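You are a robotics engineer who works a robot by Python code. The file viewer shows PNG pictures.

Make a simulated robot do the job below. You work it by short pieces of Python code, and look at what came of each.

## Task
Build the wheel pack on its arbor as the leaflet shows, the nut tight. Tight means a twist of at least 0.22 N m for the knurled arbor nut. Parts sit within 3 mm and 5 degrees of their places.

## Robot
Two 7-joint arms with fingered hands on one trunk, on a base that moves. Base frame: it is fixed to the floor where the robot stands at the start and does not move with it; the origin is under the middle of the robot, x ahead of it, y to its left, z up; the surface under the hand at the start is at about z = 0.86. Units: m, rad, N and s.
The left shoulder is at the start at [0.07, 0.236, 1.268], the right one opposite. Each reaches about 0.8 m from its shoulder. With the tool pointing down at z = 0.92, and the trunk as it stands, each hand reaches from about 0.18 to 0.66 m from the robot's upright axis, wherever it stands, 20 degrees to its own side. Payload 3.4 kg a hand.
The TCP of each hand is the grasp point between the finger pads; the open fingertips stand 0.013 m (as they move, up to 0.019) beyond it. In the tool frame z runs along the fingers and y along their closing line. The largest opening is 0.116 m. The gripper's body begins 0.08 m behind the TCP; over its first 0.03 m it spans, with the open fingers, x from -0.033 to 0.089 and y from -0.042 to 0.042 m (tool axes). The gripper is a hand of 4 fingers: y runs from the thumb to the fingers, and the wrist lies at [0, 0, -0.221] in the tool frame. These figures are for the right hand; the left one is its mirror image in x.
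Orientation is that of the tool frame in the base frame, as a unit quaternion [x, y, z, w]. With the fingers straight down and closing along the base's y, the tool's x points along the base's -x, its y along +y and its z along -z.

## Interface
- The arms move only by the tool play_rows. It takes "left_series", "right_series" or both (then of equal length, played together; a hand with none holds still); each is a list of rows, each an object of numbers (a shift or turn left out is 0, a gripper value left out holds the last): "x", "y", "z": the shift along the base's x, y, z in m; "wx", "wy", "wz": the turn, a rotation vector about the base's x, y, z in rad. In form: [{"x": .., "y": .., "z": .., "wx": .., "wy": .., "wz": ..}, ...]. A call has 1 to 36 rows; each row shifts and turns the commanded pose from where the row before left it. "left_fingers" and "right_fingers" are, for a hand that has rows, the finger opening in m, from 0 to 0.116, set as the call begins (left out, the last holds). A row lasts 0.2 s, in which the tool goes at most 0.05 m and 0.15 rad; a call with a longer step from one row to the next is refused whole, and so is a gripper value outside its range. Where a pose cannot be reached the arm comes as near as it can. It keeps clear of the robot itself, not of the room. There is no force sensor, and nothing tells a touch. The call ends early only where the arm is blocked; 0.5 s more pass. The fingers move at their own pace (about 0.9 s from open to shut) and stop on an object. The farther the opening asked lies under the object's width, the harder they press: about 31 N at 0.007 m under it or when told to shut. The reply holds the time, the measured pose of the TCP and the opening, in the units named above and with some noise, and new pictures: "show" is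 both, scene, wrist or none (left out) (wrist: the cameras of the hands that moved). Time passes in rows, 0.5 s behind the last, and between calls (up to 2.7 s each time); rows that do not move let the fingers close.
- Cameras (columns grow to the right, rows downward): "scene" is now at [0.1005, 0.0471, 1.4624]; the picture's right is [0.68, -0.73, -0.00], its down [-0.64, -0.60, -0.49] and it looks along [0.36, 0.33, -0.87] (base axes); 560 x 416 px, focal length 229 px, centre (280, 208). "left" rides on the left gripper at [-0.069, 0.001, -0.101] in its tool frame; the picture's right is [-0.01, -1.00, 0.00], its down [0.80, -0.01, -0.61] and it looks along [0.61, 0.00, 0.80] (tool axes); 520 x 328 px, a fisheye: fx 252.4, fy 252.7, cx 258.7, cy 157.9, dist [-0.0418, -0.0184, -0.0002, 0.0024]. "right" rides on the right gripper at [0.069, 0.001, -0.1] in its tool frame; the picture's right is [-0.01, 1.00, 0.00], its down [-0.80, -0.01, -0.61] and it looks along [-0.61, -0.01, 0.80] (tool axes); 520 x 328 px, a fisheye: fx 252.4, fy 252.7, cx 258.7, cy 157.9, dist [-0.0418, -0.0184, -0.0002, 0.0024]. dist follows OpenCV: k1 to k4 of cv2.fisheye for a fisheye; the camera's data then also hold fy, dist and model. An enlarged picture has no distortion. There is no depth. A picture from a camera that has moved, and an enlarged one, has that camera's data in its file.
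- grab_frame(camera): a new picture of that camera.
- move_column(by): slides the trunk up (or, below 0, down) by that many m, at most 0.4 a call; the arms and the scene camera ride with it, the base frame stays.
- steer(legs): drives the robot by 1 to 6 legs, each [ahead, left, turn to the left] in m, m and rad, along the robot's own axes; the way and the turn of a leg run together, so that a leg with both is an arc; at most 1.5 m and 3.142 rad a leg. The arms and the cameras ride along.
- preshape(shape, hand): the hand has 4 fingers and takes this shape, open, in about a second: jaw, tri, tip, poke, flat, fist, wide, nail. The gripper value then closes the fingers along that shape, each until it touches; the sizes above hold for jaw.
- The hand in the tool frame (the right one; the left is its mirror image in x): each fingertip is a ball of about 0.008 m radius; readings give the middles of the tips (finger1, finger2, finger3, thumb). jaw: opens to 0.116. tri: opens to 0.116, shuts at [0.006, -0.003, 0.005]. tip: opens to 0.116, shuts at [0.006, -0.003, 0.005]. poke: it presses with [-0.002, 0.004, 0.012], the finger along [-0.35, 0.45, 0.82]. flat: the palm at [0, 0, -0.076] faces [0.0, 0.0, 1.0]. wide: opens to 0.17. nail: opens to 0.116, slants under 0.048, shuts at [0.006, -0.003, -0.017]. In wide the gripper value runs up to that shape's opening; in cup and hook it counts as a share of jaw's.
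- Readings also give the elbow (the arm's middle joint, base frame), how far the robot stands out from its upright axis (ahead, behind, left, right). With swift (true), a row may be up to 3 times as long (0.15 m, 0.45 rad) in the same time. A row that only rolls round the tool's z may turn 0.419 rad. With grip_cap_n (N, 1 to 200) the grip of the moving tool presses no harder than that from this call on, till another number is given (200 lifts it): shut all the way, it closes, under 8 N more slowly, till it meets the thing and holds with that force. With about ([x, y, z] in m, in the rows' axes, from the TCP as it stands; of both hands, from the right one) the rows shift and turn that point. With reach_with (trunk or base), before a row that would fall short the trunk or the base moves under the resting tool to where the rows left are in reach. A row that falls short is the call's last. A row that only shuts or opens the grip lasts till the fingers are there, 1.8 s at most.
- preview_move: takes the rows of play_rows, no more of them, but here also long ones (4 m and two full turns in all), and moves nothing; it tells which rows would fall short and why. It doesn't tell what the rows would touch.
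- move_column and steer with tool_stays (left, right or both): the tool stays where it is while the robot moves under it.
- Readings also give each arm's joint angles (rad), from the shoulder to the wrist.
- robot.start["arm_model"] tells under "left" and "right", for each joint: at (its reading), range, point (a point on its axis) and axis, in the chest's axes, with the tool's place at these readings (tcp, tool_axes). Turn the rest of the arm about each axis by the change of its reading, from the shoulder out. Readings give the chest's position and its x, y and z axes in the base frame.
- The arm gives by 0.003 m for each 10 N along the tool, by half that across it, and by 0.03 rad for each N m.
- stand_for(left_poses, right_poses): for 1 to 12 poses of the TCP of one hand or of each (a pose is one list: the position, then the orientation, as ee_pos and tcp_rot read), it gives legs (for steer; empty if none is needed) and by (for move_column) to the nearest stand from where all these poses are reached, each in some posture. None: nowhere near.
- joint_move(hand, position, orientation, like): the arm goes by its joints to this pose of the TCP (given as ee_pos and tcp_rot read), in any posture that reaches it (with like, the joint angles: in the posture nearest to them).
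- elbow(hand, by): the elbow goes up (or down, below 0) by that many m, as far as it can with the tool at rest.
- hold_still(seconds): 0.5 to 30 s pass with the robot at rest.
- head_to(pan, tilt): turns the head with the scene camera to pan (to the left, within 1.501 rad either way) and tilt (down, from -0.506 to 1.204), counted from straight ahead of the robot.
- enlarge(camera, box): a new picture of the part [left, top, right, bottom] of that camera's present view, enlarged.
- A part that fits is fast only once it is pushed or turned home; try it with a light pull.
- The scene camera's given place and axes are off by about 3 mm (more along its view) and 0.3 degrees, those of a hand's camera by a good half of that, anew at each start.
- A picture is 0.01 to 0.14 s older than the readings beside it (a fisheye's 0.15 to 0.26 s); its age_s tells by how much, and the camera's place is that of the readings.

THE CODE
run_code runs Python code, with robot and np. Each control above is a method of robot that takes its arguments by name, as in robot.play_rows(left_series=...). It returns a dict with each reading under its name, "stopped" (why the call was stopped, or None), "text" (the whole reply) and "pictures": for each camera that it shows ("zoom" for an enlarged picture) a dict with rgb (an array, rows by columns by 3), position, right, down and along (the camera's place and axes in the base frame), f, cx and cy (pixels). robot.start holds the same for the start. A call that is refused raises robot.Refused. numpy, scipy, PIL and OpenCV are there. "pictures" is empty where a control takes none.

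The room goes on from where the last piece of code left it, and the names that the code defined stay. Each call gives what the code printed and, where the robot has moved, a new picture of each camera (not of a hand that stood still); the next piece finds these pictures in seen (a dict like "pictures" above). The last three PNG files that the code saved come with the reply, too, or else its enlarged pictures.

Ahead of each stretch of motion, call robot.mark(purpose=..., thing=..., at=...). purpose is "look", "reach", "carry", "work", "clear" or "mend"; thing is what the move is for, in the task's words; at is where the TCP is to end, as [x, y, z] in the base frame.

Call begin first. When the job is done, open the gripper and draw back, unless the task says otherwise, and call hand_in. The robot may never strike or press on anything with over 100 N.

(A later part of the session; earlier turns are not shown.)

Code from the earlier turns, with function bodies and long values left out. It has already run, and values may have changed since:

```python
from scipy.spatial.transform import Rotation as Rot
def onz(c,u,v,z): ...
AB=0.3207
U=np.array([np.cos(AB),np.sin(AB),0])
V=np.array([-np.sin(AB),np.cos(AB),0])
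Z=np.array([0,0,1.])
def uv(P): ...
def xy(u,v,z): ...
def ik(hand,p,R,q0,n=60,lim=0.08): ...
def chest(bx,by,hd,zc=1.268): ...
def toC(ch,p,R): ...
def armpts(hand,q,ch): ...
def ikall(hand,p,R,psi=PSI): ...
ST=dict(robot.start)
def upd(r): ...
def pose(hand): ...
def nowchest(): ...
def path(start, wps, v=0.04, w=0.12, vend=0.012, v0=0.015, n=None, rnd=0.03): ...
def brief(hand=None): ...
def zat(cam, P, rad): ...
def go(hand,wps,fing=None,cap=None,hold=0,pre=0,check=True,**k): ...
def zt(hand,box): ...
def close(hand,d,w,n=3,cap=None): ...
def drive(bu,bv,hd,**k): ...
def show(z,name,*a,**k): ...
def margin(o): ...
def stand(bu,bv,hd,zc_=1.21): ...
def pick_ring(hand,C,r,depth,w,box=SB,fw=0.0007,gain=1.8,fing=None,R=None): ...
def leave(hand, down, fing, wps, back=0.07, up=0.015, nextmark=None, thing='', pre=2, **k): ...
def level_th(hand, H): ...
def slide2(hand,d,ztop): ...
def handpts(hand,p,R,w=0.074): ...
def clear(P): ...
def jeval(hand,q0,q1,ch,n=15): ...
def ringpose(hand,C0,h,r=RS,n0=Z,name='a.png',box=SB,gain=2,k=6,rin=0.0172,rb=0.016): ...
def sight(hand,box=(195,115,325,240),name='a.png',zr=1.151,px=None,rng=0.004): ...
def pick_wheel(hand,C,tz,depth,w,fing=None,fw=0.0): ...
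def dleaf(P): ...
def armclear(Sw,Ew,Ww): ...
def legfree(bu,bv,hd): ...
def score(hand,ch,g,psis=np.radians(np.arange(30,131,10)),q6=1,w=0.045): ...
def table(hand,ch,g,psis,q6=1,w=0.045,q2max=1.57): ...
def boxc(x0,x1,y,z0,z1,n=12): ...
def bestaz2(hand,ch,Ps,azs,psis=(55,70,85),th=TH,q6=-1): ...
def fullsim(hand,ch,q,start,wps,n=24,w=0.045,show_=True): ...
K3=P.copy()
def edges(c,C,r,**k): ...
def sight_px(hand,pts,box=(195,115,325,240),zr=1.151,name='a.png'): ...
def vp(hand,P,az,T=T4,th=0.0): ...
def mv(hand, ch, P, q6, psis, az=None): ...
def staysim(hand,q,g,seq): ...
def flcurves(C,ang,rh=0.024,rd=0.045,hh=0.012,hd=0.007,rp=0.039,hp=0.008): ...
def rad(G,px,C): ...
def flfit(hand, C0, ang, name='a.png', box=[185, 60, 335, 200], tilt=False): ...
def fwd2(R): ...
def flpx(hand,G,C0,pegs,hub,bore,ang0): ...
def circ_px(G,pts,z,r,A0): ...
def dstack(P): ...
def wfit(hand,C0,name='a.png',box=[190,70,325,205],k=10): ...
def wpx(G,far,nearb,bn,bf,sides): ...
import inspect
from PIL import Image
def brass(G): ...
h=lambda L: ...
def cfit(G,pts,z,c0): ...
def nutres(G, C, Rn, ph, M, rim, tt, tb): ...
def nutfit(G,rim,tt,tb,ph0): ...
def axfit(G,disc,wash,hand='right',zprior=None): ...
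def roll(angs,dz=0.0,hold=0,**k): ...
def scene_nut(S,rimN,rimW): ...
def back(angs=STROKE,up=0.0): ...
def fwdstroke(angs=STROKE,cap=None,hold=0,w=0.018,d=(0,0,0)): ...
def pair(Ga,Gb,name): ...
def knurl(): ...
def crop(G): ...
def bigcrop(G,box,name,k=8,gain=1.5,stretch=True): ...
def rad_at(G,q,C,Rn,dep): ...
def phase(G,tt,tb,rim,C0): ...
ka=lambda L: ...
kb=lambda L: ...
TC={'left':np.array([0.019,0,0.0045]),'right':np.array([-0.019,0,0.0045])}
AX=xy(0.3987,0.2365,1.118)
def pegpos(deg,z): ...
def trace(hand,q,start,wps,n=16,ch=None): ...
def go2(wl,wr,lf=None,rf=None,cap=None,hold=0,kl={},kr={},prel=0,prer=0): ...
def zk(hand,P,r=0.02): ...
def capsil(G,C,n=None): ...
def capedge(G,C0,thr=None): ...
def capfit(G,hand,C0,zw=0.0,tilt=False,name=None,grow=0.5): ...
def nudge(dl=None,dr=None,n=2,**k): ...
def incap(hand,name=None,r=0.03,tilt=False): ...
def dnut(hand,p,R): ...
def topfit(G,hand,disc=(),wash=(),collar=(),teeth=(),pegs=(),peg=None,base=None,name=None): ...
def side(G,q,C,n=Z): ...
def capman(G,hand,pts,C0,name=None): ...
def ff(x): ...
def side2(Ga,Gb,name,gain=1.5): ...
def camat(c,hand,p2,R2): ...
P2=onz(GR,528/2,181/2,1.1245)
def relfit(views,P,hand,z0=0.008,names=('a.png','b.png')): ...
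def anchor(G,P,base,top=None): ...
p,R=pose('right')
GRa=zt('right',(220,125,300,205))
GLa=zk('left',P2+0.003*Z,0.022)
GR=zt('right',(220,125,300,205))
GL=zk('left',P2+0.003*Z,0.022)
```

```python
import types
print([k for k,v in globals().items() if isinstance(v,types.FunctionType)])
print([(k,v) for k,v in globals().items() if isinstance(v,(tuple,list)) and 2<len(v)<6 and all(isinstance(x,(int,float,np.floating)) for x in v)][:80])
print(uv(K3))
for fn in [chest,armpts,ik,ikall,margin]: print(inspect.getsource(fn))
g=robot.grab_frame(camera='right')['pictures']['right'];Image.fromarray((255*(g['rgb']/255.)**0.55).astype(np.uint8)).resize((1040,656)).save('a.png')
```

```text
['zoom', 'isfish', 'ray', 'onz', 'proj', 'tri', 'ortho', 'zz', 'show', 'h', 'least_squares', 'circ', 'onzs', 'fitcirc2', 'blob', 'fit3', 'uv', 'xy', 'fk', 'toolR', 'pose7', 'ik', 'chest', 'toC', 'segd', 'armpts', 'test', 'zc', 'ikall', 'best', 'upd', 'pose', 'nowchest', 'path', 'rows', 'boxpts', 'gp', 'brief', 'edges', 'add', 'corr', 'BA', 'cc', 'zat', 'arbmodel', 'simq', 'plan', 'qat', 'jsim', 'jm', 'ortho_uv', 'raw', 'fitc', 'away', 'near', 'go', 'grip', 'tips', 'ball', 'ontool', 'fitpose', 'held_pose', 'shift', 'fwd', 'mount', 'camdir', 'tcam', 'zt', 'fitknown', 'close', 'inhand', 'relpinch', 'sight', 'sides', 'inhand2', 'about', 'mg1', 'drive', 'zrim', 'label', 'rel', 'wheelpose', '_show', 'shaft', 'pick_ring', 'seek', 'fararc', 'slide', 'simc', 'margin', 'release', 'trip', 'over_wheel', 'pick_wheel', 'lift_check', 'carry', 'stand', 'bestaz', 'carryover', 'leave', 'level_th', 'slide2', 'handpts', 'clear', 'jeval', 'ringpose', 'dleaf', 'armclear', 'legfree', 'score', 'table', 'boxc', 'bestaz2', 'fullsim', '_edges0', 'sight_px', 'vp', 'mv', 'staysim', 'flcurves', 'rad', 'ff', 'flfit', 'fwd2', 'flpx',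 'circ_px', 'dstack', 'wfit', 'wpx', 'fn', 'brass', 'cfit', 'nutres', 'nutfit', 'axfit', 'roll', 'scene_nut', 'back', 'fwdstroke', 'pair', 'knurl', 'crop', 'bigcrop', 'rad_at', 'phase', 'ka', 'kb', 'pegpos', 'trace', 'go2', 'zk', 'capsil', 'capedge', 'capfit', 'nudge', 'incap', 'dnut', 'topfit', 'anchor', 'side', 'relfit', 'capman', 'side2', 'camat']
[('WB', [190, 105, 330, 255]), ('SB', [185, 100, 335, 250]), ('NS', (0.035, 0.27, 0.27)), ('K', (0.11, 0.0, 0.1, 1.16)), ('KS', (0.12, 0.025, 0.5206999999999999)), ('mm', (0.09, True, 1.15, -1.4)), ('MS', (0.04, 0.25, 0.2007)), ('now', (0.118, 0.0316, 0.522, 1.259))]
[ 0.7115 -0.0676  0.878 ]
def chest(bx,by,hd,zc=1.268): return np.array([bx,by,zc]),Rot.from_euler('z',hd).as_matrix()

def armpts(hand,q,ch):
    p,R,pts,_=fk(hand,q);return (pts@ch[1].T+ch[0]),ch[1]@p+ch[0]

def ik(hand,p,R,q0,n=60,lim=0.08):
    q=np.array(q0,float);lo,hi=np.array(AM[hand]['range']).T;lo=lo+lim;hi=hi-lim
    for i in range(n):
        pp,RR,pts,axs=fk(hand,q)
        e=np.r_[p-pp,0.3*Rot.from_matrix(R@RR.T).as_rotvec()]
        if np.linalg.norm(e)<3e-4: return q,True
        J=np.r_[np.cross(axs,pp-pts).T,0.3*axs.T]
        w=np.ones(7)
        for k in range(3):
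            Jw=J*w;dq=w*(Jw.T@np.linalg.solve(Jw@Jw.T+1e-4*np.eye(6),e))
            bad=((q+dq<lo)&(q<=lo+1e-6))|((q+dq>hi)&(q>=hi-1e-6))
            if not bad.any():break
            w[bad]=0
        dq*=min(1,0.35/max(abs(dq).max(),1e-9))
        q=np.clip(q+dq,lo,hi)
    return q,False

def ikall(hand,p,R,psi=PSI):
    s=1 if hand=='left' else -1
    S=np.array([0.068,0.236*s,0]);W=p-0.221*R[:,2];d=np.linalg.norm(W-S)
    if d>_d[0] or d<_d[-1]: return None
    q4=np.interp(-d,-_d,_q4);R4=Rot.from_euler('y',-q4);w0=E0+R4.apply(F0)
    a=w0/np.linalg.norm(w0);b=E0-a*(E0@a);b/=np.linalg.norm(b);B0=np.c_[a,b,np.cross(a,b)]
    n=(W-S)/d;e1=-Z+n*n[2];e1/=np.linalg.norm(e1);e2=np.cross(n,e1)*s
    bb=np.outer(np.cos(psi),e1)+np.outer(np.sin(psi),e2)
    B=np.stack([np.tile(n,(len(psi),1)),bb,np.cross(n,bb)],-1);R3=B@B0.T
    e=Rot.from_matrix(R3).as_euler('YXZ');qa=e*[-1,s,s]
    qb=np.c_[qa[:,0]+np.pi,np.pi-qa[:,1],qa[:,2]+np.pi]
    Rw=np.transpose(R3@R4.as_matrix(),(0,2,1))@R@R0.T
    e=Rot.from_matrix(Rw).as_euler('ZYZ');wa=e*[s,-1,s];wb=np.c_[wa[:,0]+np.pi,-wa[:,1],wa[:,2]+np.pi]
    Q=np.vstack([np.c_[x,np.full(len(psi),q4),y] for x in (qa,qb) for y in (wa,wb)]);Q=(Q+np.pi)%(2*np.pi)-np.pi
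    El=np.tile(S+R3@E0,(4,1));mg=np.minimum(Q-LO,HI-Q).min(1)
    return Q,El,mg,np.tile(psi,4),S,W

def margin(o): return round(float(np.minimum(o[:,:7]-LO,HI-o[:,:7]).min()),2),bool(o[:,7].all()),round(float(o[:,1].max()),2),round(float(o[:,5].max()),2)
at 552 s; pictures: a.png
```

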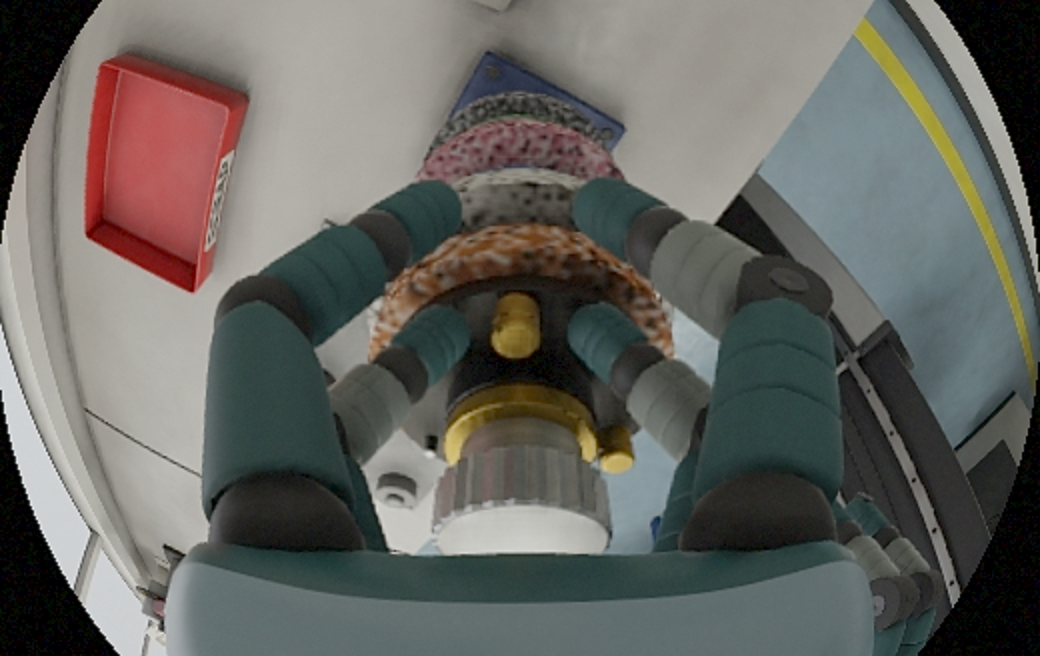

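```python
K3=xy(0.7115,-0.0676,0.875);P3=pegpos(60,1.125)
res=[]
psis=np.arange(60,215,5)
for bu in (0.11,0.13,0.15,0.17,0.19):
  for bv in (-0.02,0.03,0.08,0.13,0.18):
    for dh in (0.2,0.4,0.6,0.8,1.0):
      if legfree(bu,bv,AB+dh)<0.02: continue
      for z in (1.36,1.40,1.43):
        ch=stand(bu,bv,AB+dh,z)
        o2=table('right',ch,vp('right',P3+0.003*Z,1.05,TC['right']),psis)
        if o2 is None or len(o2[0])==0: continue
        m2=o2[1].max()
        for az in (1.05,1.6,2.0):
            o=table('right',ch,vp('right',K3-0.004*Z,az,TC['right']),psis)
            if o is None or len(o[0])==0: continue
            ok=(o[1]>0.1)&(abs(o[0][:,5])>0.2)
            if not ok.any(): continue
            i=np.argmax(np.where(ok,o[2],-1));res.append((bu,bv,dh,z,az,round(o[2][i],3),round(o[3][i]),round(o[1][i],2),round(m2,2),int((ok&(o[2]>0.005)).sum()),o[0][i].round(2)))
for bu in (0.11,0.13,0.15,0.17,0.19):
    r=sorted([x for x in res if x[0]==bu and x[8]>0.12],key=lambda x:-x[5])[:5]
    for x in r: print(x)
```

```text
(0.11, 0.08, 1.0, 1.43, 1.05, np.float64(0.038), 160, np.float64(0.15), np.float64(0.25), 13, array([ 1.1 ,  1.35, -2.42,  1.22, -0.84,  0.35, -2.21]))
(0.11, 0.08, 1.0, 1.4, 1.05, np.float64(0.035), 150, np.float64(0.17), np.float64(0.22), 10, array([ 1.23,  1.49, -2.4 ,  1.35, -1.15,  0.44, -2.01]))
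(0.11, 0.08, 1.0, 1.36, 1.05, np.float64(0.034), 150, np.float64(0.18), np.float64(0.21), 2, array([ 2.75,  1.45,  2.39,  1.5 , -1.17,  0.46, -1.97]))
(0.11, 0.03, 0.8, 1.43, 1.05, np.float64(0.033), 145, np.float64(0.19), np.float64(0.66), 11, array([ 1.22,  1.02, -2.38,  1.14, -1.13,  0.51, -1.88]))
(0.11, 0.08, 0.8, 1.43, 1.05, np.float64(0.033), 150, np.float64(0.14), np.float64(0.45), 11, array([ 1.22,  1.11, -2.43,  1.14, -1.02,  0.46, -2.05]))
(0.13, 0.08, 0.8, 1.43, 1.05, np.float64(0.036), 145, np.float64(0.24), np.float64(0.42), 11, array([ 1.17,  1.18, -2.32,  1.25, -1.26,  0.47, -1.87]))
(0.13, 0.13, 0.8, 1.43, 1.05, np.float64(0.035), 150, np.float64(0.24), np.float64(0.23), 11, array([ 1.13,  1.25, -2.33,  1.23, -1.12,  0.43, -2.08]))
(0.13, 0.08, 0.8, 1.4, 1.05, np.float64(0.034), 140, np.float64(0.19), np.float64(0.4), 9, array([ 1.32,  1.28, -2.38,  1.38, -1.39,  0.53, -1.79]))
(0.13, 0.13, 0.8, 1.4, 1.05, np.float64(0.033), 145, np.float64(0.12), np.float64(0.21), 9, array([ 1.33,  1.35, -2.44,  1.35, -1.26,  0.49, -1.98]))
(0.13, 0.08, 0.6, 1.43, 1.05, np.float64(0.031), 145, np.float64(0.11), np.float64(0.63), 10, array([ 1.28,  0.84, -2.46,  1.1 , -1.09,  0.52, -1.95]))
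(0.15, 0.08, 0.8, 1.43, 1.05, np.float64(0.041), 145, np.float64(0.2), np.float64(0.41), 11, array([ 1.2 ,  1.21, -2.36,  1.35, -1.4 ,  0.44, -1.73]))
(0.15, 0.08, 0.8, 1.4, 1.05, np.float64(0.039), 140, np.float64(0.13), np.float64(0.38), 9, array([ 1.37,  1.31, -2.43,  1.47, -1.51,  0.51, -1.67]))
(0.15, 0.13, 0.8, 1.43, 1.05, np.float64(0.039), 150, np.float64(0.2), np.float64(0.21), 11, array([ 1.16,  1.29, -2.37,  1.32, -1.26,  0.4 , -1.94]))
(0.15, 0.03, 0.6, 1.43, 1.05, np.float64(0.036), 140, np.float64(0.14), np.float64(0.54), 11, array([ 1.3 ,  0.78, -2.43,  1.18, -1.27,  0.54, -1.7 ]))
(0.15, 0.03, 0.6, 1.4, 1.05, np.float64(0.035), 135, np.float64(0.16), np.float64(0.54), 9, array([ 1.39,  0.87, -2.4 ,  1.31, -1.4 ,  0.6 , -1.62]))
(0.17, 0.13, 0.8, 1.43, 1.05, np.float64(0.044), 150, np.float64(0.17), np.float64(0.2), 12, array([ 1.18,  1.32, -2.4 ,  1.41, -1.42,  0.37, -1.79]))
(0.17, 0.08, 0.6, 1.43, 1.05, np.float64(0.04), 140, np.float64(0.15), np.float64(0.58), 11, array([ 1.3 ,  0.94, -2.42,  1.31, -1.43,  0.5 , -1.65]))
(0.17, 0.08, 0.6, 1.4, 1.05, np.float64(0.038), 135, np.float64(0.15), np.float64(0.56), 9, array([ 1.39,  1.03, -2.41,  1.44, -1.53,  0.57, -1.6 ]))
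(0.17, 0.13, 0.8, 1.4, 1.05, np.float64(0.038), 140, np.float64(0.36), np.float64(0.17), 9, array([ 1.14,  1.47, -2.21,  1.53, -1.59,  0.5 , -1.73]))
(0.17, 0.13, 0.6, 1.43, 1.05, np.float64(0.037), 140, np.float64(0.23), np.float64(0.38), 10, array([ 1.23,  1.07, -2.34,  1.31, -1.43,  0.5 , -1.79]))
(0.19, 0.13, 0.8, 1.43, 1.05, np.float64(0.047), 150, np.float64(0.15), np.float64(0.19), 12, array([ 1.19,  1.36, -2.42,  1.5 , -1.59,  0.35, -1.62]))
(0.19, 0.08, 0.6, 1.43, 1.05, np.float64(0.044), 140, np.float64(0.12), np.float64(0.57), 11, array([ 1.32,  0.97, -2.45,  1.41, -1.56,  0.48, -1.52]))
(0.19, 0.08, 0.6, 1.4, 1.05, np.float64(0.042), 135, np.float64(0.12), np.float64(0.55), 10, array([ 1.42,  1.06, -2.45,  1.53, -1.64,  0.56, -1.48]))
(0.19, 0.13, 0.8, 1.4, 1.05, np.float64(0.042), 140, np.float64(0.39), np.float64(0.16), 9, array([ 1.09,  1.5 , -2.18,  1.61, -1.71,  0.49, -1.62]))
(0.19, 0.13, 0.6, 1.43, 1.05, np.float64(0.041), 140, np.float64(0.2), np.float64(0.36), 10, array([ 1.25,  1.11, -2.37,  1.41, -1.56,  0.48, -1.66]))
at 552 s; pictures: none, as the robot has not moved
```

```python
pr,Rr=pose('right');pl,Rl=pose('left');ch0=nowchest()
S0=(0.040,0.262,0.191,1.40);S1=(0.135,0.08,AB+0.75,1.40);print(legfree(*S1[:3]))
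out=0.5*U-0.866*V
w1=[(pr+0.02*Z+0.003*out,Rr),vp('right',xy(0.47,0.13,1.185),-0.7,TC['right']),vp('right',xy(0.59,0.0,1.19),0.35,TC['right'])]
q=trace('right',np.array(ST['right_joint angles']),(pr,Rr),w1,n=8)
qr1=staysim('right',q,w1[-1],[S0,S1]);ql1=staysim('left',np.array(ST['left_joint angles']),(pl,Rl),[S0,S1])
ch1=stand(*S1)
def trace2(hand,q,start,wps,ch,n=12,pr_=True):
    for p_,R_ in path(start,wps,n=n,rnd=0.04):
        q,ok=ik(hand,*toC(ch,p_,R_),q,lim=0.03);P,t=armpts(hand,q,ch)
        if pr_: print(uv(p_).round(3),q.round(2),ok,'elb',uv(P[3]).round(2),'arm %.3f hand %.3f'%(armclear(P[1],P[3][None],P[5])[0],dleaf(handpts(hand,p_,R_,w=0.05)).min()))
    return q
w2=[vp('right',np.r_[K3[:2],1.19]+0.01*U,0.9,TC['right']),vp('right',K3+0.03*Z,0.9,TC['right']),vp('right',K3-0.004*Z,0.9,TC['right'])]
qr2=trace2('right',qr1,w1[-1],w2,ch1)
w3=[vp('right',np.r_[K3[:2],1.19]+0.01*U,0.9,TC['right']),vp('right',xy(0.52,0.22,1.19),1.0,TC['right']),vp('right',P3+0.035*Z+0.015*(0.5*U+0.866*V),1.05,TC['right']),vp('right',P3+0.019*Z,1.05,TC['right'])]
qr3=trace2('right',qr2,w2[-1],w3,ch1)
print('left elbow',uv(armpts('left',ql1,ch1)[0][3]).round(2))
```

```text
0.05274611408646382
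[0.44  0.169 1.158] [ 1.35  0.45 -1.42  1.87 -1.74  1.68  0.67] True elb [ 0.32 -0.11  1.35] stack 0.030 leaf 0.120
[0.473 0.132 1.181] [ 1.41  0.51 -1.38  1.79 -1.69  1.71  0.32] True elb [ 0.32 -0.13  1.37] stack 0.066 leaf 0.102
[0.502 0.102 1.19 ] [ 1.44  0.54 -1.38  1.69 -1.67  1.71 -0.02] True elb [ 0.31 -0.14  1.37] stack 0.093 leaf 0.087
[0.527 0.079 1.191] [ 1.45  0.54 -1.38  1.57 -1.67  1.7  -0.35] True elb [ 0.31 -0.14  1.38] stack 0.115 leaf 0.073
[0.553 0.056 1.192] [ 1.47  0.53 -1.39  1.45 -1.68  1.69 -0.68] True elb [ 0.32 -0.13  1.38] stack 0.140 leaf 0.064
[0.578 0.033 1.193] [ 1.49  0.5  -1.39  1.3  -1.68  1.68 -1.02] True elb [ 0.32 -0.13  1.38] stack 0.169 leaf 0.058
[0.598 0.016 1.194] [ 1.5   0.47 -1.4   1.16 -1.68  1.67 -1.29] True elb [ 0.33 -0.12  1.39] stack 0.194 leaf 0.058
[0.608 0.006 1.194] [ 1.51  0.45 -1.41  1.09 -1.69  1.67 -1.42] True elb [ 0.33 -0.11  1.39] stack 0.207 leaf 0.059
right stay (0.13, True, 1.85) min|q6| 1.57 [ 1.38  1.85 -1.34  2.39 -1.5   1.57 -0.63]
left stay (0.12, True, 0.32) min|q6| 1.68 [ 1.41  0.3  -1.52  2.38  1.47 -1.68 -0.2 ]
[ 0.625 -0.001  1.194] [ 1.38  1.85 -1.34  2.33 -1.5   1.57 -0.76] True elb [ 0.5  -0.28  1.42] arm 0.245 hand 0.059
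[ 0.655 -0.016  1.194] [ 1.38  1.85 -1.35  2.21 -1.51  1.57 -1.  ] True elb [ 0.5  -0.28  1.41] arm 0.245 hand 0.059
[ 0.689 -0.032  1.194] [ 1.38  1.82 -1.35  2.08 -1.52  1.57 -1.27] True elb [ 0.5  -0.27  1.41] arm 0.244 hand 0.062
[ 0.72  -0.046  1.191] [ 1.37  1.79 -1.36  1.94 -1.53  1.57 -1.5 ] True elb [ 0.51 -0.27  1.41] arm 0.241 hand 0.073
[ 0.732 -0.053  1.16 ] [ 1.33  1.77 -1.42  1.89 -1.55  1.48 -1.6 ] True elb [ 0.52 -0.27  1.41] arm 0.223 hand 0.065
[ 0.73  -0.053  1.111] [ 1.27  1.75 -1.52  1.87 -1.59  1.33 -1.59] True elb [ 0.52 -0.26  1.41] arm 0.188 hand 0.064
[ 0.729 -0.053  1.062] [ 1.21  1.69 -1.61  1.82 -1.63  1.18 -1.58] True elb [ 0.53 -0.25  1.4 ] arm 0.148 hand 0.055
[ 0.727 -0.053  1.012] [ 1.15  1.62 -1.69  1.75 -1.66  1.04 -1.57] True elb [ 0.54 -0.24  1.39] arm 0.109 hand 0.072
[ 0.725 -0.053  0.963] [ 1.09  1.52 -1.76  1.64 -1.66  0.9  -1.56] True elb [ 0.56 -0.22  1.37] arm 0.075 hand 0.086
[ 0.724 -0.053  0.921] [ 1.03  1.41 -1.81  1.53 -1.64  0.79 -1.56] True elb [ 0.57 -0.2   1.36] arm 0.052 hand 0.084
[ 0.723 -0.053  0.892] [ 0.98  1.33 -1.84  1.43 -1.61  0.72 -1.58] True elb [ 0.58 -0.19  1.34] arm 0.037 hand 0.084
[ 0.723 -0.053  0.876] [ 0.95  1.29 -1.85  1.37 -1.59  0.68 -1.6 ] True elb [ 0.58 -0.18  1.33] arm 0.030 hand 0.084
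[ 0.725 -0.053  0.922] [ 1.04  1.41 -1.82  1.53 -1.64  0.79 -1.57] True elb [ 0.57 -0.2   1.36] arm 0.053 hand 0.085
[ 0.727 -0.053  0.997] [ 1.17  1.59 -1.75  1.72 -1.66  1.   -1.56] True elb [ 0.55 -0.23  1.39] arm 0.098 hand 0.080
[ 0.73  -0.053  1.072] [ 1.28  1.71 -1.64  1.83 -1.63  1.22 -1.58] True elb [ 0.53 -0.26  1.4 ] arm 0.156 hand 0.056
[ 0.732 -0.053  1.147] [ 1.38  1.77 -1.5   1.89 -1.57  1.45 -1.6 ] True elb [ 0.52 -0.26  1.41] arm 0.214 hand 0.061
[ 0.717 -0.029  1.194] [ 1.44  1.75 -1.41  1.96 -1.54  1.59 -1.52] True elb [ 0.52 -0.26  1.41] arm 0.240 hand 0.073
[0.674 0.032 1.194] [ 1.44  1.64 -1.39  2.1  -1.54  1.61 -1.28] True elb [ 0.54 -0.24  1.4 ] arm 0.230 hand 0.059
[0.63  0.093 1.194] [ 1.44  1.46 -1.39  2.19 -1.55  1.63 -1.05] True elb [ 0.57 -0.21  1.4 ] arm 0.218 hand 0.059
[0.587 0.155 1.194] [ 1.45  1.23 -1.39  2.2  -1.56  1.65 -0.83] True elb [ 0.6  -0.15  1.39] arm 0.208 hand 0.059
[0.544 0.216 1.194] [ 1.46  0.96 -1.4   2.14 -1.58  1.67 -0.64] True elb [ 0.62 -0.08  1.39] arm 0.202 hand 0.077
[0.489 0.264 1.182] [ 1.45  0.72 -1.44  2.08 -1.62  1.66 -0.49] True elb [ 0.62 -0.01  1.38] arm 0.191 hand 0.129
[0.444 0.288 1.163] [ 1.43  0.56 -1.49  2.05 -1.67  1.64 -0.38] True elb [0.61 0.03 1.37] arm 0.164 hand 0.167
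[0.428 0.287 1.148] [ 1.4   0.53 -1.52  2.07 -1.71  1.62 -0.34] True elb [0.6  0.04 1.36] arm 0.146 hand 0.171
left elbow [0.18 0.52 1.36]
at 552 s; pictures: none, as the robot has not moved
```

```python
GC0=zt('right',(350,60,510,300))
robot.mark(purpose='reach',thing='brass cap',at=w2[-1][0].tolist())
go('right',w1,v=0.035,v0=0.01,rnd=0.02);brief('right')
g=robot.grab_frame(camera='right')['pictures']['right'];Image.fromarray((255*(g['rgb']/255.)**0.55).astype(np.uint8)).resize((1040,656)).save('a.png')
show(GC0,'b.png',gain=2.0)
S=zat('scene',np.r_[AX[:2],1.13],0.06);show(S,'c.png',gain=1.5)
```

```text
right tcp [0.5764 0.1964 1.1949] pinch uv [ 0.5911 -0.0019  1.19  ] tilt 0.3 w 0.0261 q [1.508, 0.454, -1.398, 1.091, -1.689, 1.676, -1.428] elb [ 0.33 -0.11  1.39]
t 555.4 base [-0.0443, 0.2612, 0.191] chest [-0.0352, 0.2593, 1.4015] stopped None
at 555 s; pictures: scene, right, a.png, b.png, c.png
```

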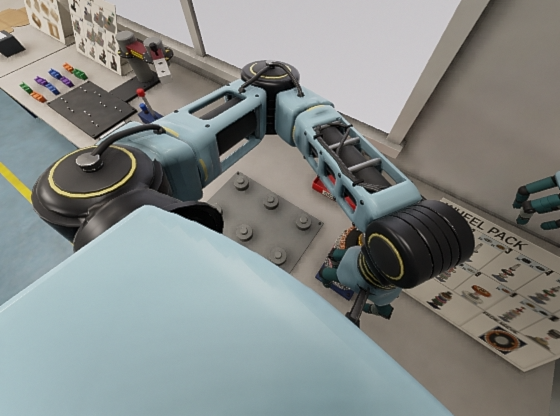

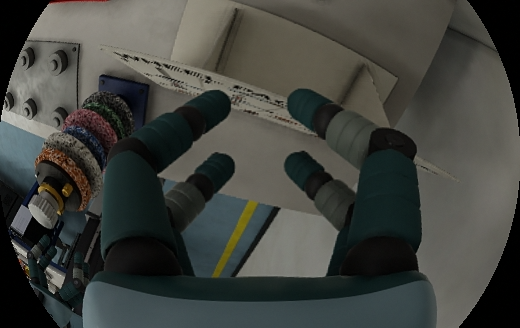

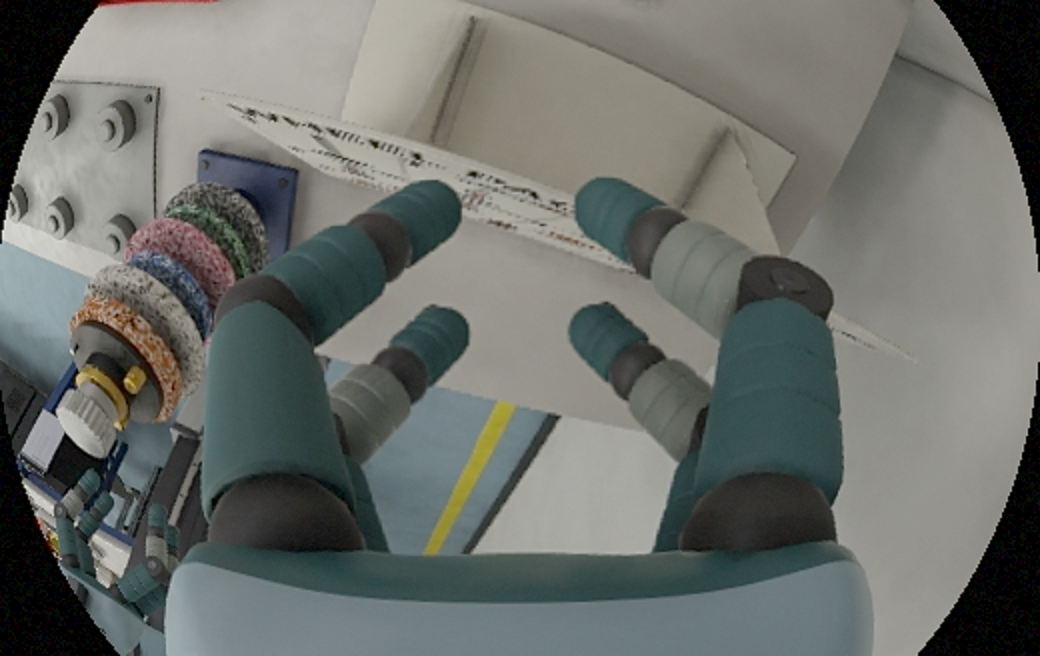

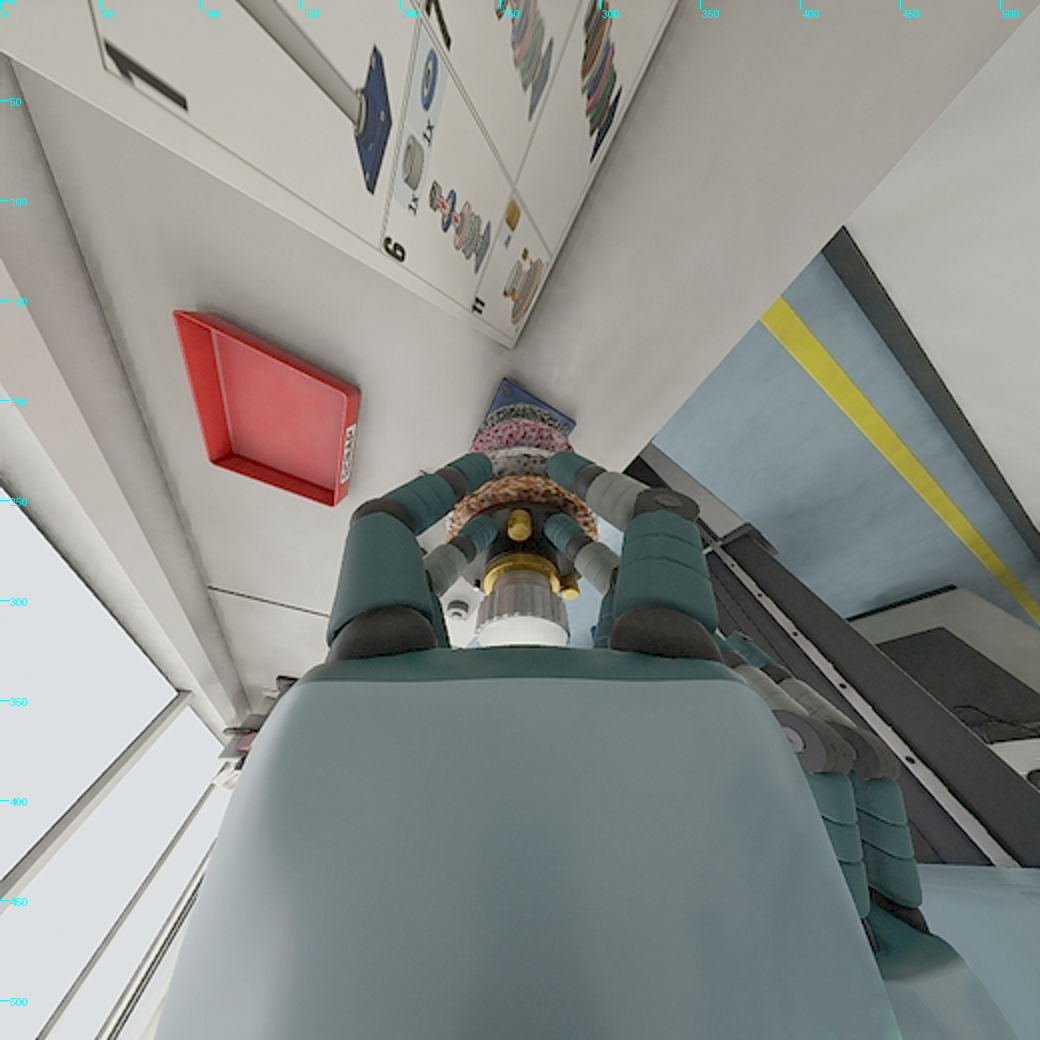

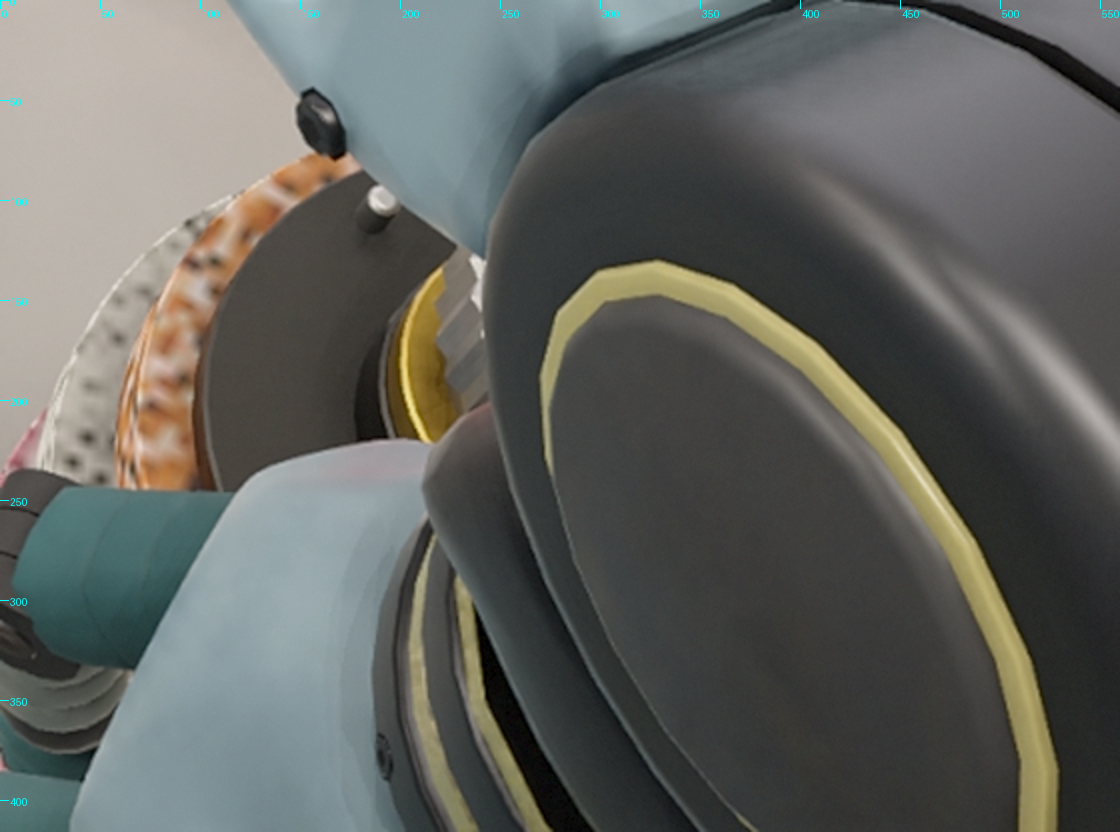

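```python
GC1=zt('right',(55,195,115,275));show(GC1,'a.png',gain=2.2)
x,y,a=ST['robot x, y, heading']
def rob(P): return Rot.from_euler('z',-a).apply(np.asarray(P)-[x,y,0])
def bearing(G,q):
    d=rob(onz(G,*q,G['position'][2]-0.1))-rob(G['position']);o=rob(G['position']);return [(xx,round(o[1]+d[1]/d[0]*(xx-o[0]),3),round(o[2]+d[2]/d[0]*(xx-o[0]),2)) for xx in (0.05,0,-0.05,-0.1)]
for q in h([(795,633),(910,760),(1010,865),(900,675),(1030,785),(650,440),(640,457)]): print(q,bearing(GC0,q))
```

```text
(397.5, 316.5) [(0.05, np.float64(-0.051), np.float64(1.1)), (0, np.float64(-0.047), np.float64(1.09)), (-0.05, np.float64(-0.043), np.float64(1.07)), (-0.1, np.float64(-0.04), np.float64(1.05))]
(455.0, 380.0) [(0.05, np.float64(-0.05), np.float64(1.2)), (0, np.float64(-0.047), np.float64(1.2)), (-0.05, np.float64(-0.043), np.float64(1.19)), (-0.1, np.float64(-0.039), np.float64(1.19))]
(505.0, 432.5) [(0.05, np.float64(-0.052), np.float64(1.24)), (0, np.float64(-0.048), np.float64(1.25)), (-0.05, np.float64(-0.045), np.float64(1.25)), (-0.1, np.float64(-0.041), np.float64(1.25))]
(450.0, 337.5) [(0.05, np.float64(-0.087), np.float64(1.15)), (0, np.float64(-0.088), np.float64(1.14)), (-0.05, np.float64(-0.089), np.float64(1.13)), (-0.1, np.float64(-0.089), np.float64(1.12))]
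(515.0, 392.5) [(0.05, np.float64(-0.09), np.float64(1.21)), (0, np.float64(-0.091), np.float64(1.21)), (-0.05, np.float64(-0.092), np.float64(1.21)), (-0.1, np.float64(-0.093), np.float64(1.21))]
(325.0, 220.0) [(0.05, np.float64(-0.103), np.float64(0.64)), (0, np.float64(-0.105), np.float64(0.56)), (-0.05, np.float64(-0.108), np.float64(0.48)), (-0.1, np.float64(-0.111), np.float64(0.41))]
(320.0, 228.5) [(0.05, np.float64(-0.061), np.float64(0.66)), (0, np.float64(-0.059), np.float64(0.59)), (-0.05, np.float64(-0.056), np.float64(0.52)), (-0.1, np.float64(-0.054), np.float64(0.44))]
at 555 s; pictures: a.png
```

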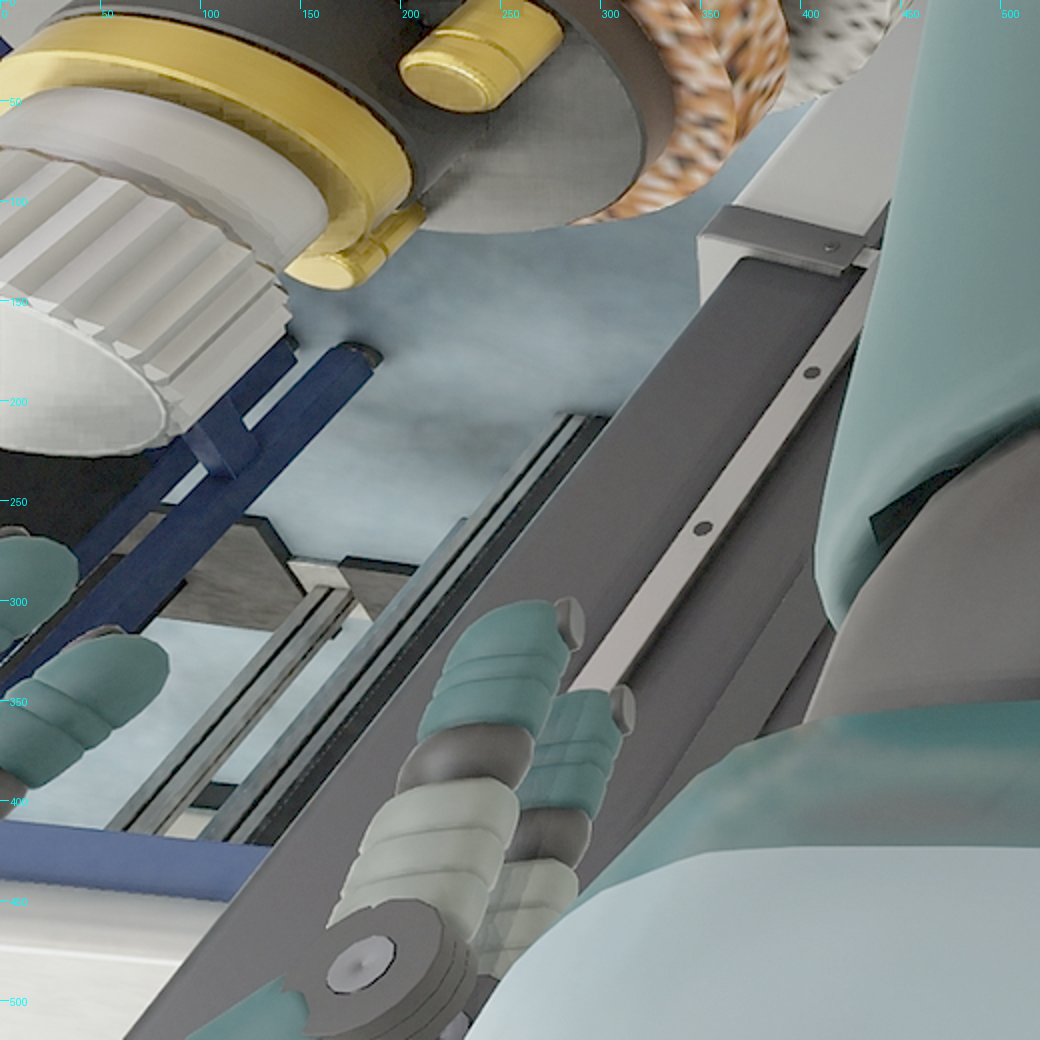

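```python
for q in h([(812,372),(703,527),(610,418),(200,940),(700,237)]): print(q,bearing(GC1,q))
```

```text
(406.0, 186.0) [(0.05, np.float64(0.01), np.float64(1.0)), (0, np.float64(0.023), np.float64(0.98)), (-0.05, np.float64(0.037), np.float64(0.95)), (-0.1, np.float64(0.05), np.float64(0.93))]
(351.5, 263.5) [(0.05, np.float64(0.01), np.float64(1.05)), (0, np.float64(0.024), np.float64(1.03)), (-0.05, np.float64(0.037), np.float64(1.01)), (-0.1, np.float64(0.05), np.float64(0.99))]
(305.0, 209.0) [(0.05, np.float64(0.05), np.float64(1.03)), (0, np.float64(0.067), np.float64(1.0)), (-0.05, np.float64(0.083), np.float64(0.98)), (-0.1, np.float64(0.1), np.float64(0.96))]
(100.0, 470.0) [(0.05, np.float64(0.05), np.float64(1.16)), (0, np.float64(0.066), np.float64(1.15)), (-0.05, np.float64(0.083), np.float64(1.14)), (-0.1, np.float64(0.099), np.float64(1.13))]
(350.0, 118.5) [(0.05, np.float64(0.064), np.float64(0.96)), (0, np.float64(0.081), np.float64(0.94)), (-0.05, np.float64(0.099), np.float64(0.91)), (-0.1, np.float64(0.116), np.float64(0.88))]
at 555 s; pictures: none, as the robot has not moved
```

```python
S1=(0.145,0.08,AB+0.75,1.40)
print([round(legfree(*(np.array(S0[:3])+t*(np.array(S1[:3])-np.array(S0[:3])))),3) for t in np.linspace(0,1,8)])
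staysim('right',np.array(ST['right_joint angles']),pose('right'),[S0,S1]);staysim('left',np.array(ST['left_joint angles']),pose('left'),[S0,S1])
r=drive(*S1[:3],tool_stays='both');brief();print(r['text'][:400])
```

```text
[np.float64(0.208), np.float64(0.215), np.float64(0.211), np.float64(0.195), np.float64(0.169), np.float64(0.135), np.float64(0.093), np.float64(0.046)]
right stay (0.1, True, 1.87) min|q6| 1.56 [ 1.37  1.87 -1.33  2.42 -1.49  1.56 -0.62]
left stay (0.09, True, 0.32) min|q6| 1.68 [ 1.41  0.31 -1.52  2.42  1.47 -1.68 -0.18]
base uv [0.0681 0.1675 0.    ] 0.586 None
left tcp [0.1982 0.3094 1.1678] pinch uv [0.3046 0.2319 1.1627] tilt 0.5 w 0.0594 q [1.388, 0.302, -1.504, 2.361, 1.459, -1.696, 0.257] elb [0.32 0.53 1.35]
right tcp [0.5769 0.1974 1.1939] pinch uv [ 0.5919 -0.001   1.1889] tilt 0.2 w 0.0261 q [1.414, 1.079, -1.332, 1.777, -1.621, 1.682, -0.97] elb [ 0.41 -0.22  1.39]
t 559.3 base [0.0118, 0.1804, 0.586] chest [0.0176, 0.1818, 1.4015] stopped None
t: 559.3
left_ee_pos: [0.1982, 0.3094, 1.1678]
left_tcp_rot: [0.983, 0.181, -0.003, 0.003]
left_grip_width: 0.0594
left_shape: jaw
left_fingertips: [[-0.0193, 0.038, 0.0046], [0.0188, 0.0384, 0.0037], [0.0187, -0.0371, 0.0054], [-0.0188, -0.0381, 0.0053]]
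left_joint angles: [1.388, 0.302, -1.504, 2.361, 1.459, -1.696, 0.257]
left_elbow: [0.1319, 0.6059, 1.3524]
right_ee_pos: [0.5769, 0.1974, 1.193
at 559 s; pictures: scene
```

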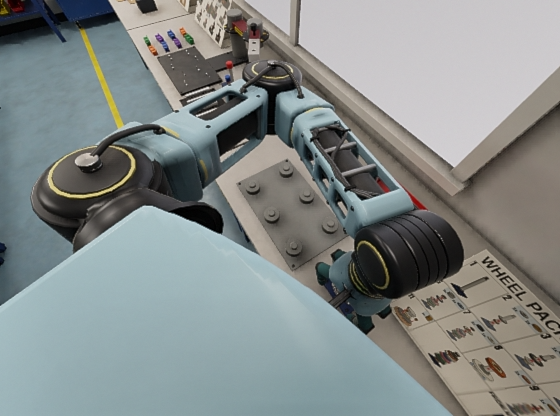

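```python
print(r['text'][400:])
```

```text
9]
right_tcp_rot: [0.944, 0.329, -0.001, -0.001]
right_grip_width: 0.0261
right_shape: jaw
right_fingertips: [[0.019, 0.0209, 0.0042], [-0.0191, 0.0209, 0.0052], [-0.0183, -0.0208, 0.0036], [0.018, -0.0214, 0.0048]]
right_joint angles: [1.414, 1.079, -1.332, 1.777, -1.621, 1.682, -0.97]
right_elbow: [0.4558, -0.0843, 1.3868]
trunk travel left (down, up): [-0.909, 0.031]
robot x, y, heading: [0.0118, 0.1804, 0.586]
stands out: [0.574, 0.263, 0.353, 0.535]
chest position: [0.0176, 0.1818, 1.4015]
chest axes: [[0.8339, 0.5519, -0.0027], [-0.5519, 0.8339, 0.0013], [0.003, 0.0004, 1.0]]
head pan, tilt: [0.754, 1.059]
cut short: leg 1
at 559 s; pictures: none, as the robot has not moved
```

```python
x,y,a=ST['robot x, y, heading'];fw=np.array([np.cos(a),np.sin(a),0]);lf=np.array([-np.sin(a),np.cos(a),0])
for hand in ('left','right'):
    print(hand,rob(pose(hand)[0]).round(3))
    for name,d in (('back',-fw),('left',lf),('right',-lf)):
        t=robot.preview_move(**{hand+'_series':[dict(x=float(d[0]*0.005),y=float(d[1]*0.005))]*8})['text'].split('\n')[0];print('  ',name,t[:200])
    print('   turn',robot.preview_move(**{hand+'_series':[dict(wz=-0.06)]*8})['text'].split('\n')[0][:200])
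```

```text
left [0.227 0.004 1.168]
   back left hand would fall short: row 2, 3, 4, 5, 6, 7, 8 (row 2: the arm would meet the robot's body; short by 0.005 m and 0.0 rad; no clear posture reaches the last pose from here; it does with the base -
   left every row is in reach
   right every row is in reach
   turn every row is in reach
right [ 0.48  -0.298  1.194]
   back every row is in reach
   left every row is in reach
   right every row is in reach
   turn every row is in reach
at 559 s; pictures: scene
```

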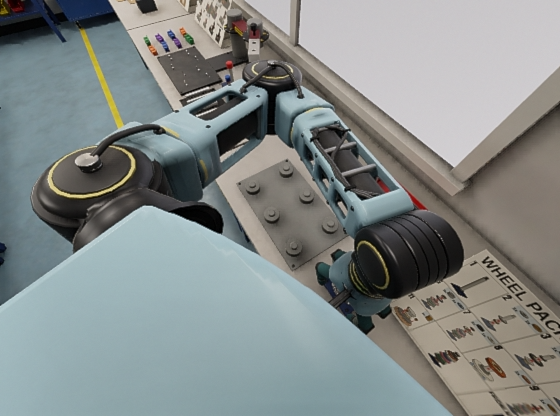

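```python
Sn=(0.0681,0.1675,0.586,1.40);pl,Rl=pose('left');pr,Rr=pose('right')
def arcpts(S0,S1,n=9):
    p0=xy(S0[0],S0[1],0)[:2];p1=xy(S1[0],S1[1],0)[:2];da=S1[2]-S0[2];d=Rot.from_euler('z',-(S0[2]+da/2)).apply([*(p1-p0),0])[:2]*((da/2)/np.sin(da/2))
    o=[];p=p0.copy()
    for i in range(200):
        p=p+Rot.from_euler('z',S0[2]+da*(i+.5)/200).apply([*d,0])[:2]/200
        if i%25==24: o.append((p.copy(),S0[2]+da*(i+1)/200))
    return o
for S1 in [(0.13,0.05,AB+0.7,1.40),(0.14,0.04,AB+0.7,1.40),(0.125,0.055,AB+0.8,1.40),(0.135,0.045,AB+0.8,1.40)]:
    print(S1,'leg %.3f'%legfree(*S1[:3]),[tuple(Rot.from_euler('z',-a_).apply(pl-[*p_,0])[:2].round(3)) for p_,a_ in arcpts(Sn,S1)][1::2])
    qr1=staysim('right',np.array(ST['right_joint angles']),(pr,Rr),[Sn,S1]);staysim('left',np.array(ST['left_joint angles']),(pl,Rl),[Sn,S1]);ch1=stand(*S1)
    q=trace2('right',qr1,(pr,Rr),w2,ch1,pr_=False);P,t=armpts('right',q,ch1);print('   at cap',q.round(2),'arm %.3f'%armclear(P[1],P[3][None],P[5])[0])
    fullsim('right',ch1,q,w2[-1],w3)
```

```text
(0.13, 0.05, 1.0207, 1.4) leg 0.040 [(np.float64(0.227), np.float64(0.013)), (np.float64(0.229), np.float64(0.022)), (np.float64(0.232), np.float64(0.03)), (np.float64(0.236), np.float64(0.038))]
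right stay (0.22, True, 1.61) min|q6| 1.60 [ 1.37  1.61 -1.31  2.29 -1.53  1.6  -0.54]
left stay (0.09, True, 0.46) min|q6| 1.67 [ 1.4   0.46 -1.5   2.42  1.47 -1.67 -0.28]
   at cap [ 0.9   1.16 -1.69  1.3  -1.67  0.79 -1.56] arm 0.026
  marg/ok/q2max (0.31, True, 1.58) min|q6| 0.83 clear 0.033 at 0 elbow v -0.28 [ 1.38  0.37 -1.49  1.88 -1.73  1.64 -0.43]
(0.14, 0.04, 1.0207, 1.4) leg 0.026 [(np.float64(0.227), np.float64(0.017)), (np.float64(0.228), np.float64(0.029)), (np.float64(0.231), np.float64(0.041)), (np.float64(0.235), np.float64(0.052))]
right stay (0.2, True, 1.58) min|q6| 1.61 [ 1.37  1.58 -1.31  2.32 -1.53  1.61 -0.48]
left stay (0.05, True, 0.52) min|q6| 1.67 [ 1.4   0.52 -1.5   2.46  1.48 -1.67 -0.29]
   at cap [ 0.9   1.16 -1.69  1.35 -1.71  0.8  -1.5 ] arm 0.028
  marg/ok/q2max (0.3, True, 1.57) min|q6| 0.83 clear 0.035 at 0 elbow v -0.29 [ 1.39  0.32 -1.49  1.84 -1.73  1.64 -0.41]
(0.125, 0.055, 1.1207, 1.4) leg 0.034 [(np.float64(0.229), np.float64(0.006)), (np.float64(0.232), np.float64(0.007)), (np.float64(0.235), np.float64(0.007)), (np.float64(0.238), np.float64(0.007))]
right stay (0.16, True, 1.84) min|q6| 1.56 [ 1.36  1.84 -1.33  2.35 -1.5   1.56 -0.6 ]
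left stay (0.16, True, 0.33) min|q6| 1.67 [ 1.41  0.33 -1.51  2.32  1.47 -1.67 -0.35]
   at cap [ 0.94  1.29 -1.84  1.35 -1.57  0.68 -1.58] arm 0.031
  marg/ok/q2max (0.32, True, 1.77) min|q6| 0.72 clear 0.038 at 0 elbow v -0.27 [ 1.38  0.54 -1.48  2.   -1.72  1.63 -0.37]
(0.135, 0.045, 1.1207, 1.4) leg 0.020 [(np.float64(0.229), np.float64(0.009)), (np.float64(0.231), np.float64(0.014)), (np.float64(0.235), np.float64(0.018)), (np.float64(0.238), np.float64(0.022))]
right stay (0.13, True, 1.81) min|q6| 1.57 [ 1.37  1.81 -1.33  2.38 -1.5   1.57 -0.54]
left stay (0.13, True, 0.39) min|q6| 1.67 [ 1.41  0.39 -1.51  2.36  1.48 -1.67 -0.37]
   at cap [ 0.94  1.29 -1.83  1.4  -1.63  0.69 -1.51] arm 0.033
  marg/ok/q2max (0.32, True, 1.77) min|q6| 0.73 clear 0.040 at 0 elbow v -0.28 [ 1.39  0.49 -1.49  1.97 -1.72  1.63 -0.35]
at 559 s; pictures: none, as the robot has not moved
```

```python
S1=(0.124,0.058,AB+0.8,1.40)
r=drive(*S1[:3],tool_stays='both');brief();print(r['text'][-120:])
ch1=nowchest();q=trace2('right',np.array(ST['right_joint angles']),pose('right'),w2,ch1,n=8)
```

```text
base uv [0.1273 0.056  0.    ] 1.121 None
left tcp [0.1976 0.3095 1.1678] pinch uv [0.304  0.2322 1.1626] tilt 0.6 w 0.0594 q [1.408, 0.328, -1.51, 2.332, 1.475, -1.681, -0.33] elb [0.15 0.5  1.36]
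right tcp [0.5768 0.1974 1.1938] pinch uv [ 0.5918 -0.001   1.1888] tilt 0.3 w 0.0261 q [1.321, 1.864, -1.293, 2.375, -1.491, 1.543, -0.602] elb [ 0.5  -0.28  1.42]
t 564.3 base [0.1031, 0.0933, 1.121] chest [0.1055, 0.094, 1.4013] stopped None

chest axes: [[0.4366, 0.8997, -0.0015], [-0.8997, 0.4366, 0.001], [0.0016, 0.0009, 1.0]]
head pan, tilt: [0.754, 1.059]
[ 0.64  -0.009  1.194] [ 1.32  1.86 -1.3   2.27 -1.5   1.55 -0.84] True elb [ 0.51 -0.28  1.42] arm 0.245 hand 0.062
[ 0.69  -0.032  1.194] [ 1.31  1.84 -1.31  2.07 -1.51  1.55 -1.23] True elb [ 0.51 -0.28  1.42] arm 0.246 hand 0.062
[ 0.729 -0.051  1.179] [ 1.3   1.8  -1.34  1.91 -1.53  1.52 -1.54] True elb [ 0.52 -0.27  1.42] arm 0.237 hand 0.072
[ 0.73  -0.053  1.111] [ 1.22  1.76 -1.47  1.87 -1.58  1.31 -1.55] True elb [ 0.53 -0.27  1.41] arm 0.189 hand 0.064
[ 0.728 -0.053  1.037] [ 1.13  1.67 -1.61  1.79 -1.64  1.1  -1.53] True elb [ 0.55 -0.25  1.4 ] arm 0.128 hand 0.060
[ 0.725 -0.053  0.963] [ 1.04  1.53 -1.72  1.64 -1.66  0.9  -1.52] True elb [ 0.57 -0.23  1.38] arm 0.075 hand 0.086
[ 0.724 -0.053  0.905] [ 0.96  1.38 -1.79  1.48 -1.63  0.75 -1.53] True elb [ 0.58 -0.2   1.35] arm 0.045 hand 0.084
[ 0.723 -0.053  0.876] [ 0.91  1.3  -1.81  1.37 -1.59  0.68 -1.56] True elb [ 0.58 -0.19  1.33] arm 0.031 hand 0.084
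at 564 s; pictures: scene
```

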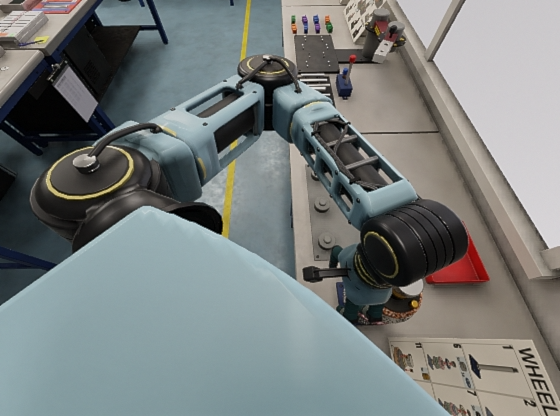

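```python
import inspect
robot.mark(purpose='reach',thing='brass cap',at=list(map(float,w2[2][0])))
mid=(w2[1][0]+np.array([0.002,0.0007,0.06]),w2[1][1])
q=trace2('right',np.array(ST['right_joint angles']),pose('right'),[w2[0],mid,w2[1],w2[2]],nowchest(),n=12)
r=go('right',[w2[0],mid],v=0.035)
brief('right')
P_,t_=armpts('right',np.array(ST['right_joint angles']),nowchest());print('arm clear',armclear(P_[1],P_[3][None],P_[5]))
```

```text
[ 0.626 -0.002  1.194] [ 1.32  1.86 -1.3   2.32 -1.5   1.55 -0.73] True elb [ 0.51 -0.28  1.42] arm 0.245 hand 0.058
[ 0.656 -0.016  1.194] [ 1.32  1.85 -1.3   2.21 -1.5   1.55 -0.97] True elb [ 0.51 -0.28  1.42] arm 0.246 hand 0.059
[ 0.69  -0.032  1.194] [ 1.31  1.84 -1.31  2.07 -1.51  1.55 -1.23] True elb [ 0.51 -0.28  1.42] arm 0.246 hand 0.062
[ 0.72  -0.047  1.191] [ 1.31  1.81 -1.31  1.94 -1.52  1.55 -1.47] True elb [ 0.52 -0.28  1.42] arm 0.243 hand 0.073
[ 0.732 -0.053  1.16 ] [ 1.27  1.79 -1.38  1.89 -1.54  1.46 -1.56] True elb [ 0.52 -0.27  1.41] arm 0.226 hand 0.065
[ 0.73  -0.053  1.111] [ 1.21  1.76 -1.47  1.87 -1.58  1.31 -1.55] True elb [ 0.53 -0.27  1.41] arm 0.189 hand 0.064
[ 0.729 -0.053  1.062] [ 1.16  1.71 -1.56  1.83 -1.62  1.17 -1.54] True elb [ 0.54 -0.26  1.4 ] arm 0.148 hand 0.055
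[ 0.727 -0.053  1.012] [ 1.1   1.63 -1.64  1.75 -1.65  1.03 -1.53] True elb [ 0.55 -0.25  1.39] arm 0.109 hand 0.072
[ 0.725 -0.053  0.963] [ 1.03  1.53 -1.71  1.64 -1.66  0.9  -1.52] True elb [ 0.57 -0.23  1.38] arm 0.075 hand 0.086
[ 0.724 -0.053  0.921] [ 0.98  1.42 -1.76  1.53 -1.65  0.79 -1.53] True elb [ 0.58 -0.21  1.36] arm 0.053 hand 0.084
[ 0.723 -0.053  0.892] [ 0.93  1.34 -1.79  1.43 -1.62  0.72 -1.54] True elb [ 0.58 -0.19  1.34] arm 0.038 hand 0.084
[ 0.723 -0.053  0.876] [ 0.9   1.3  -1.8   1.37 -1.6   0.68 -1.56] True elb [ 0.58 -0.19  1.33] arm 0.031 hand 0.084
right tcp [0.7056 0.1779 0.9701] pinch uv [ 0.7139 -0.0685  0.9652] tilt 0.2 w 0.0261 q [0.935, 1.545, -1.595, 1.658, -1.656, 0.916, -1.532] elb [ 0.56 -0.23  1.38]
t 568.3 base [0.103, 0.0933, 1.121] chest [0.1074, 0.0936, 1.4014] stopped None
arm clear [0.08117099]
at 568 s; pictures: scene, right
```

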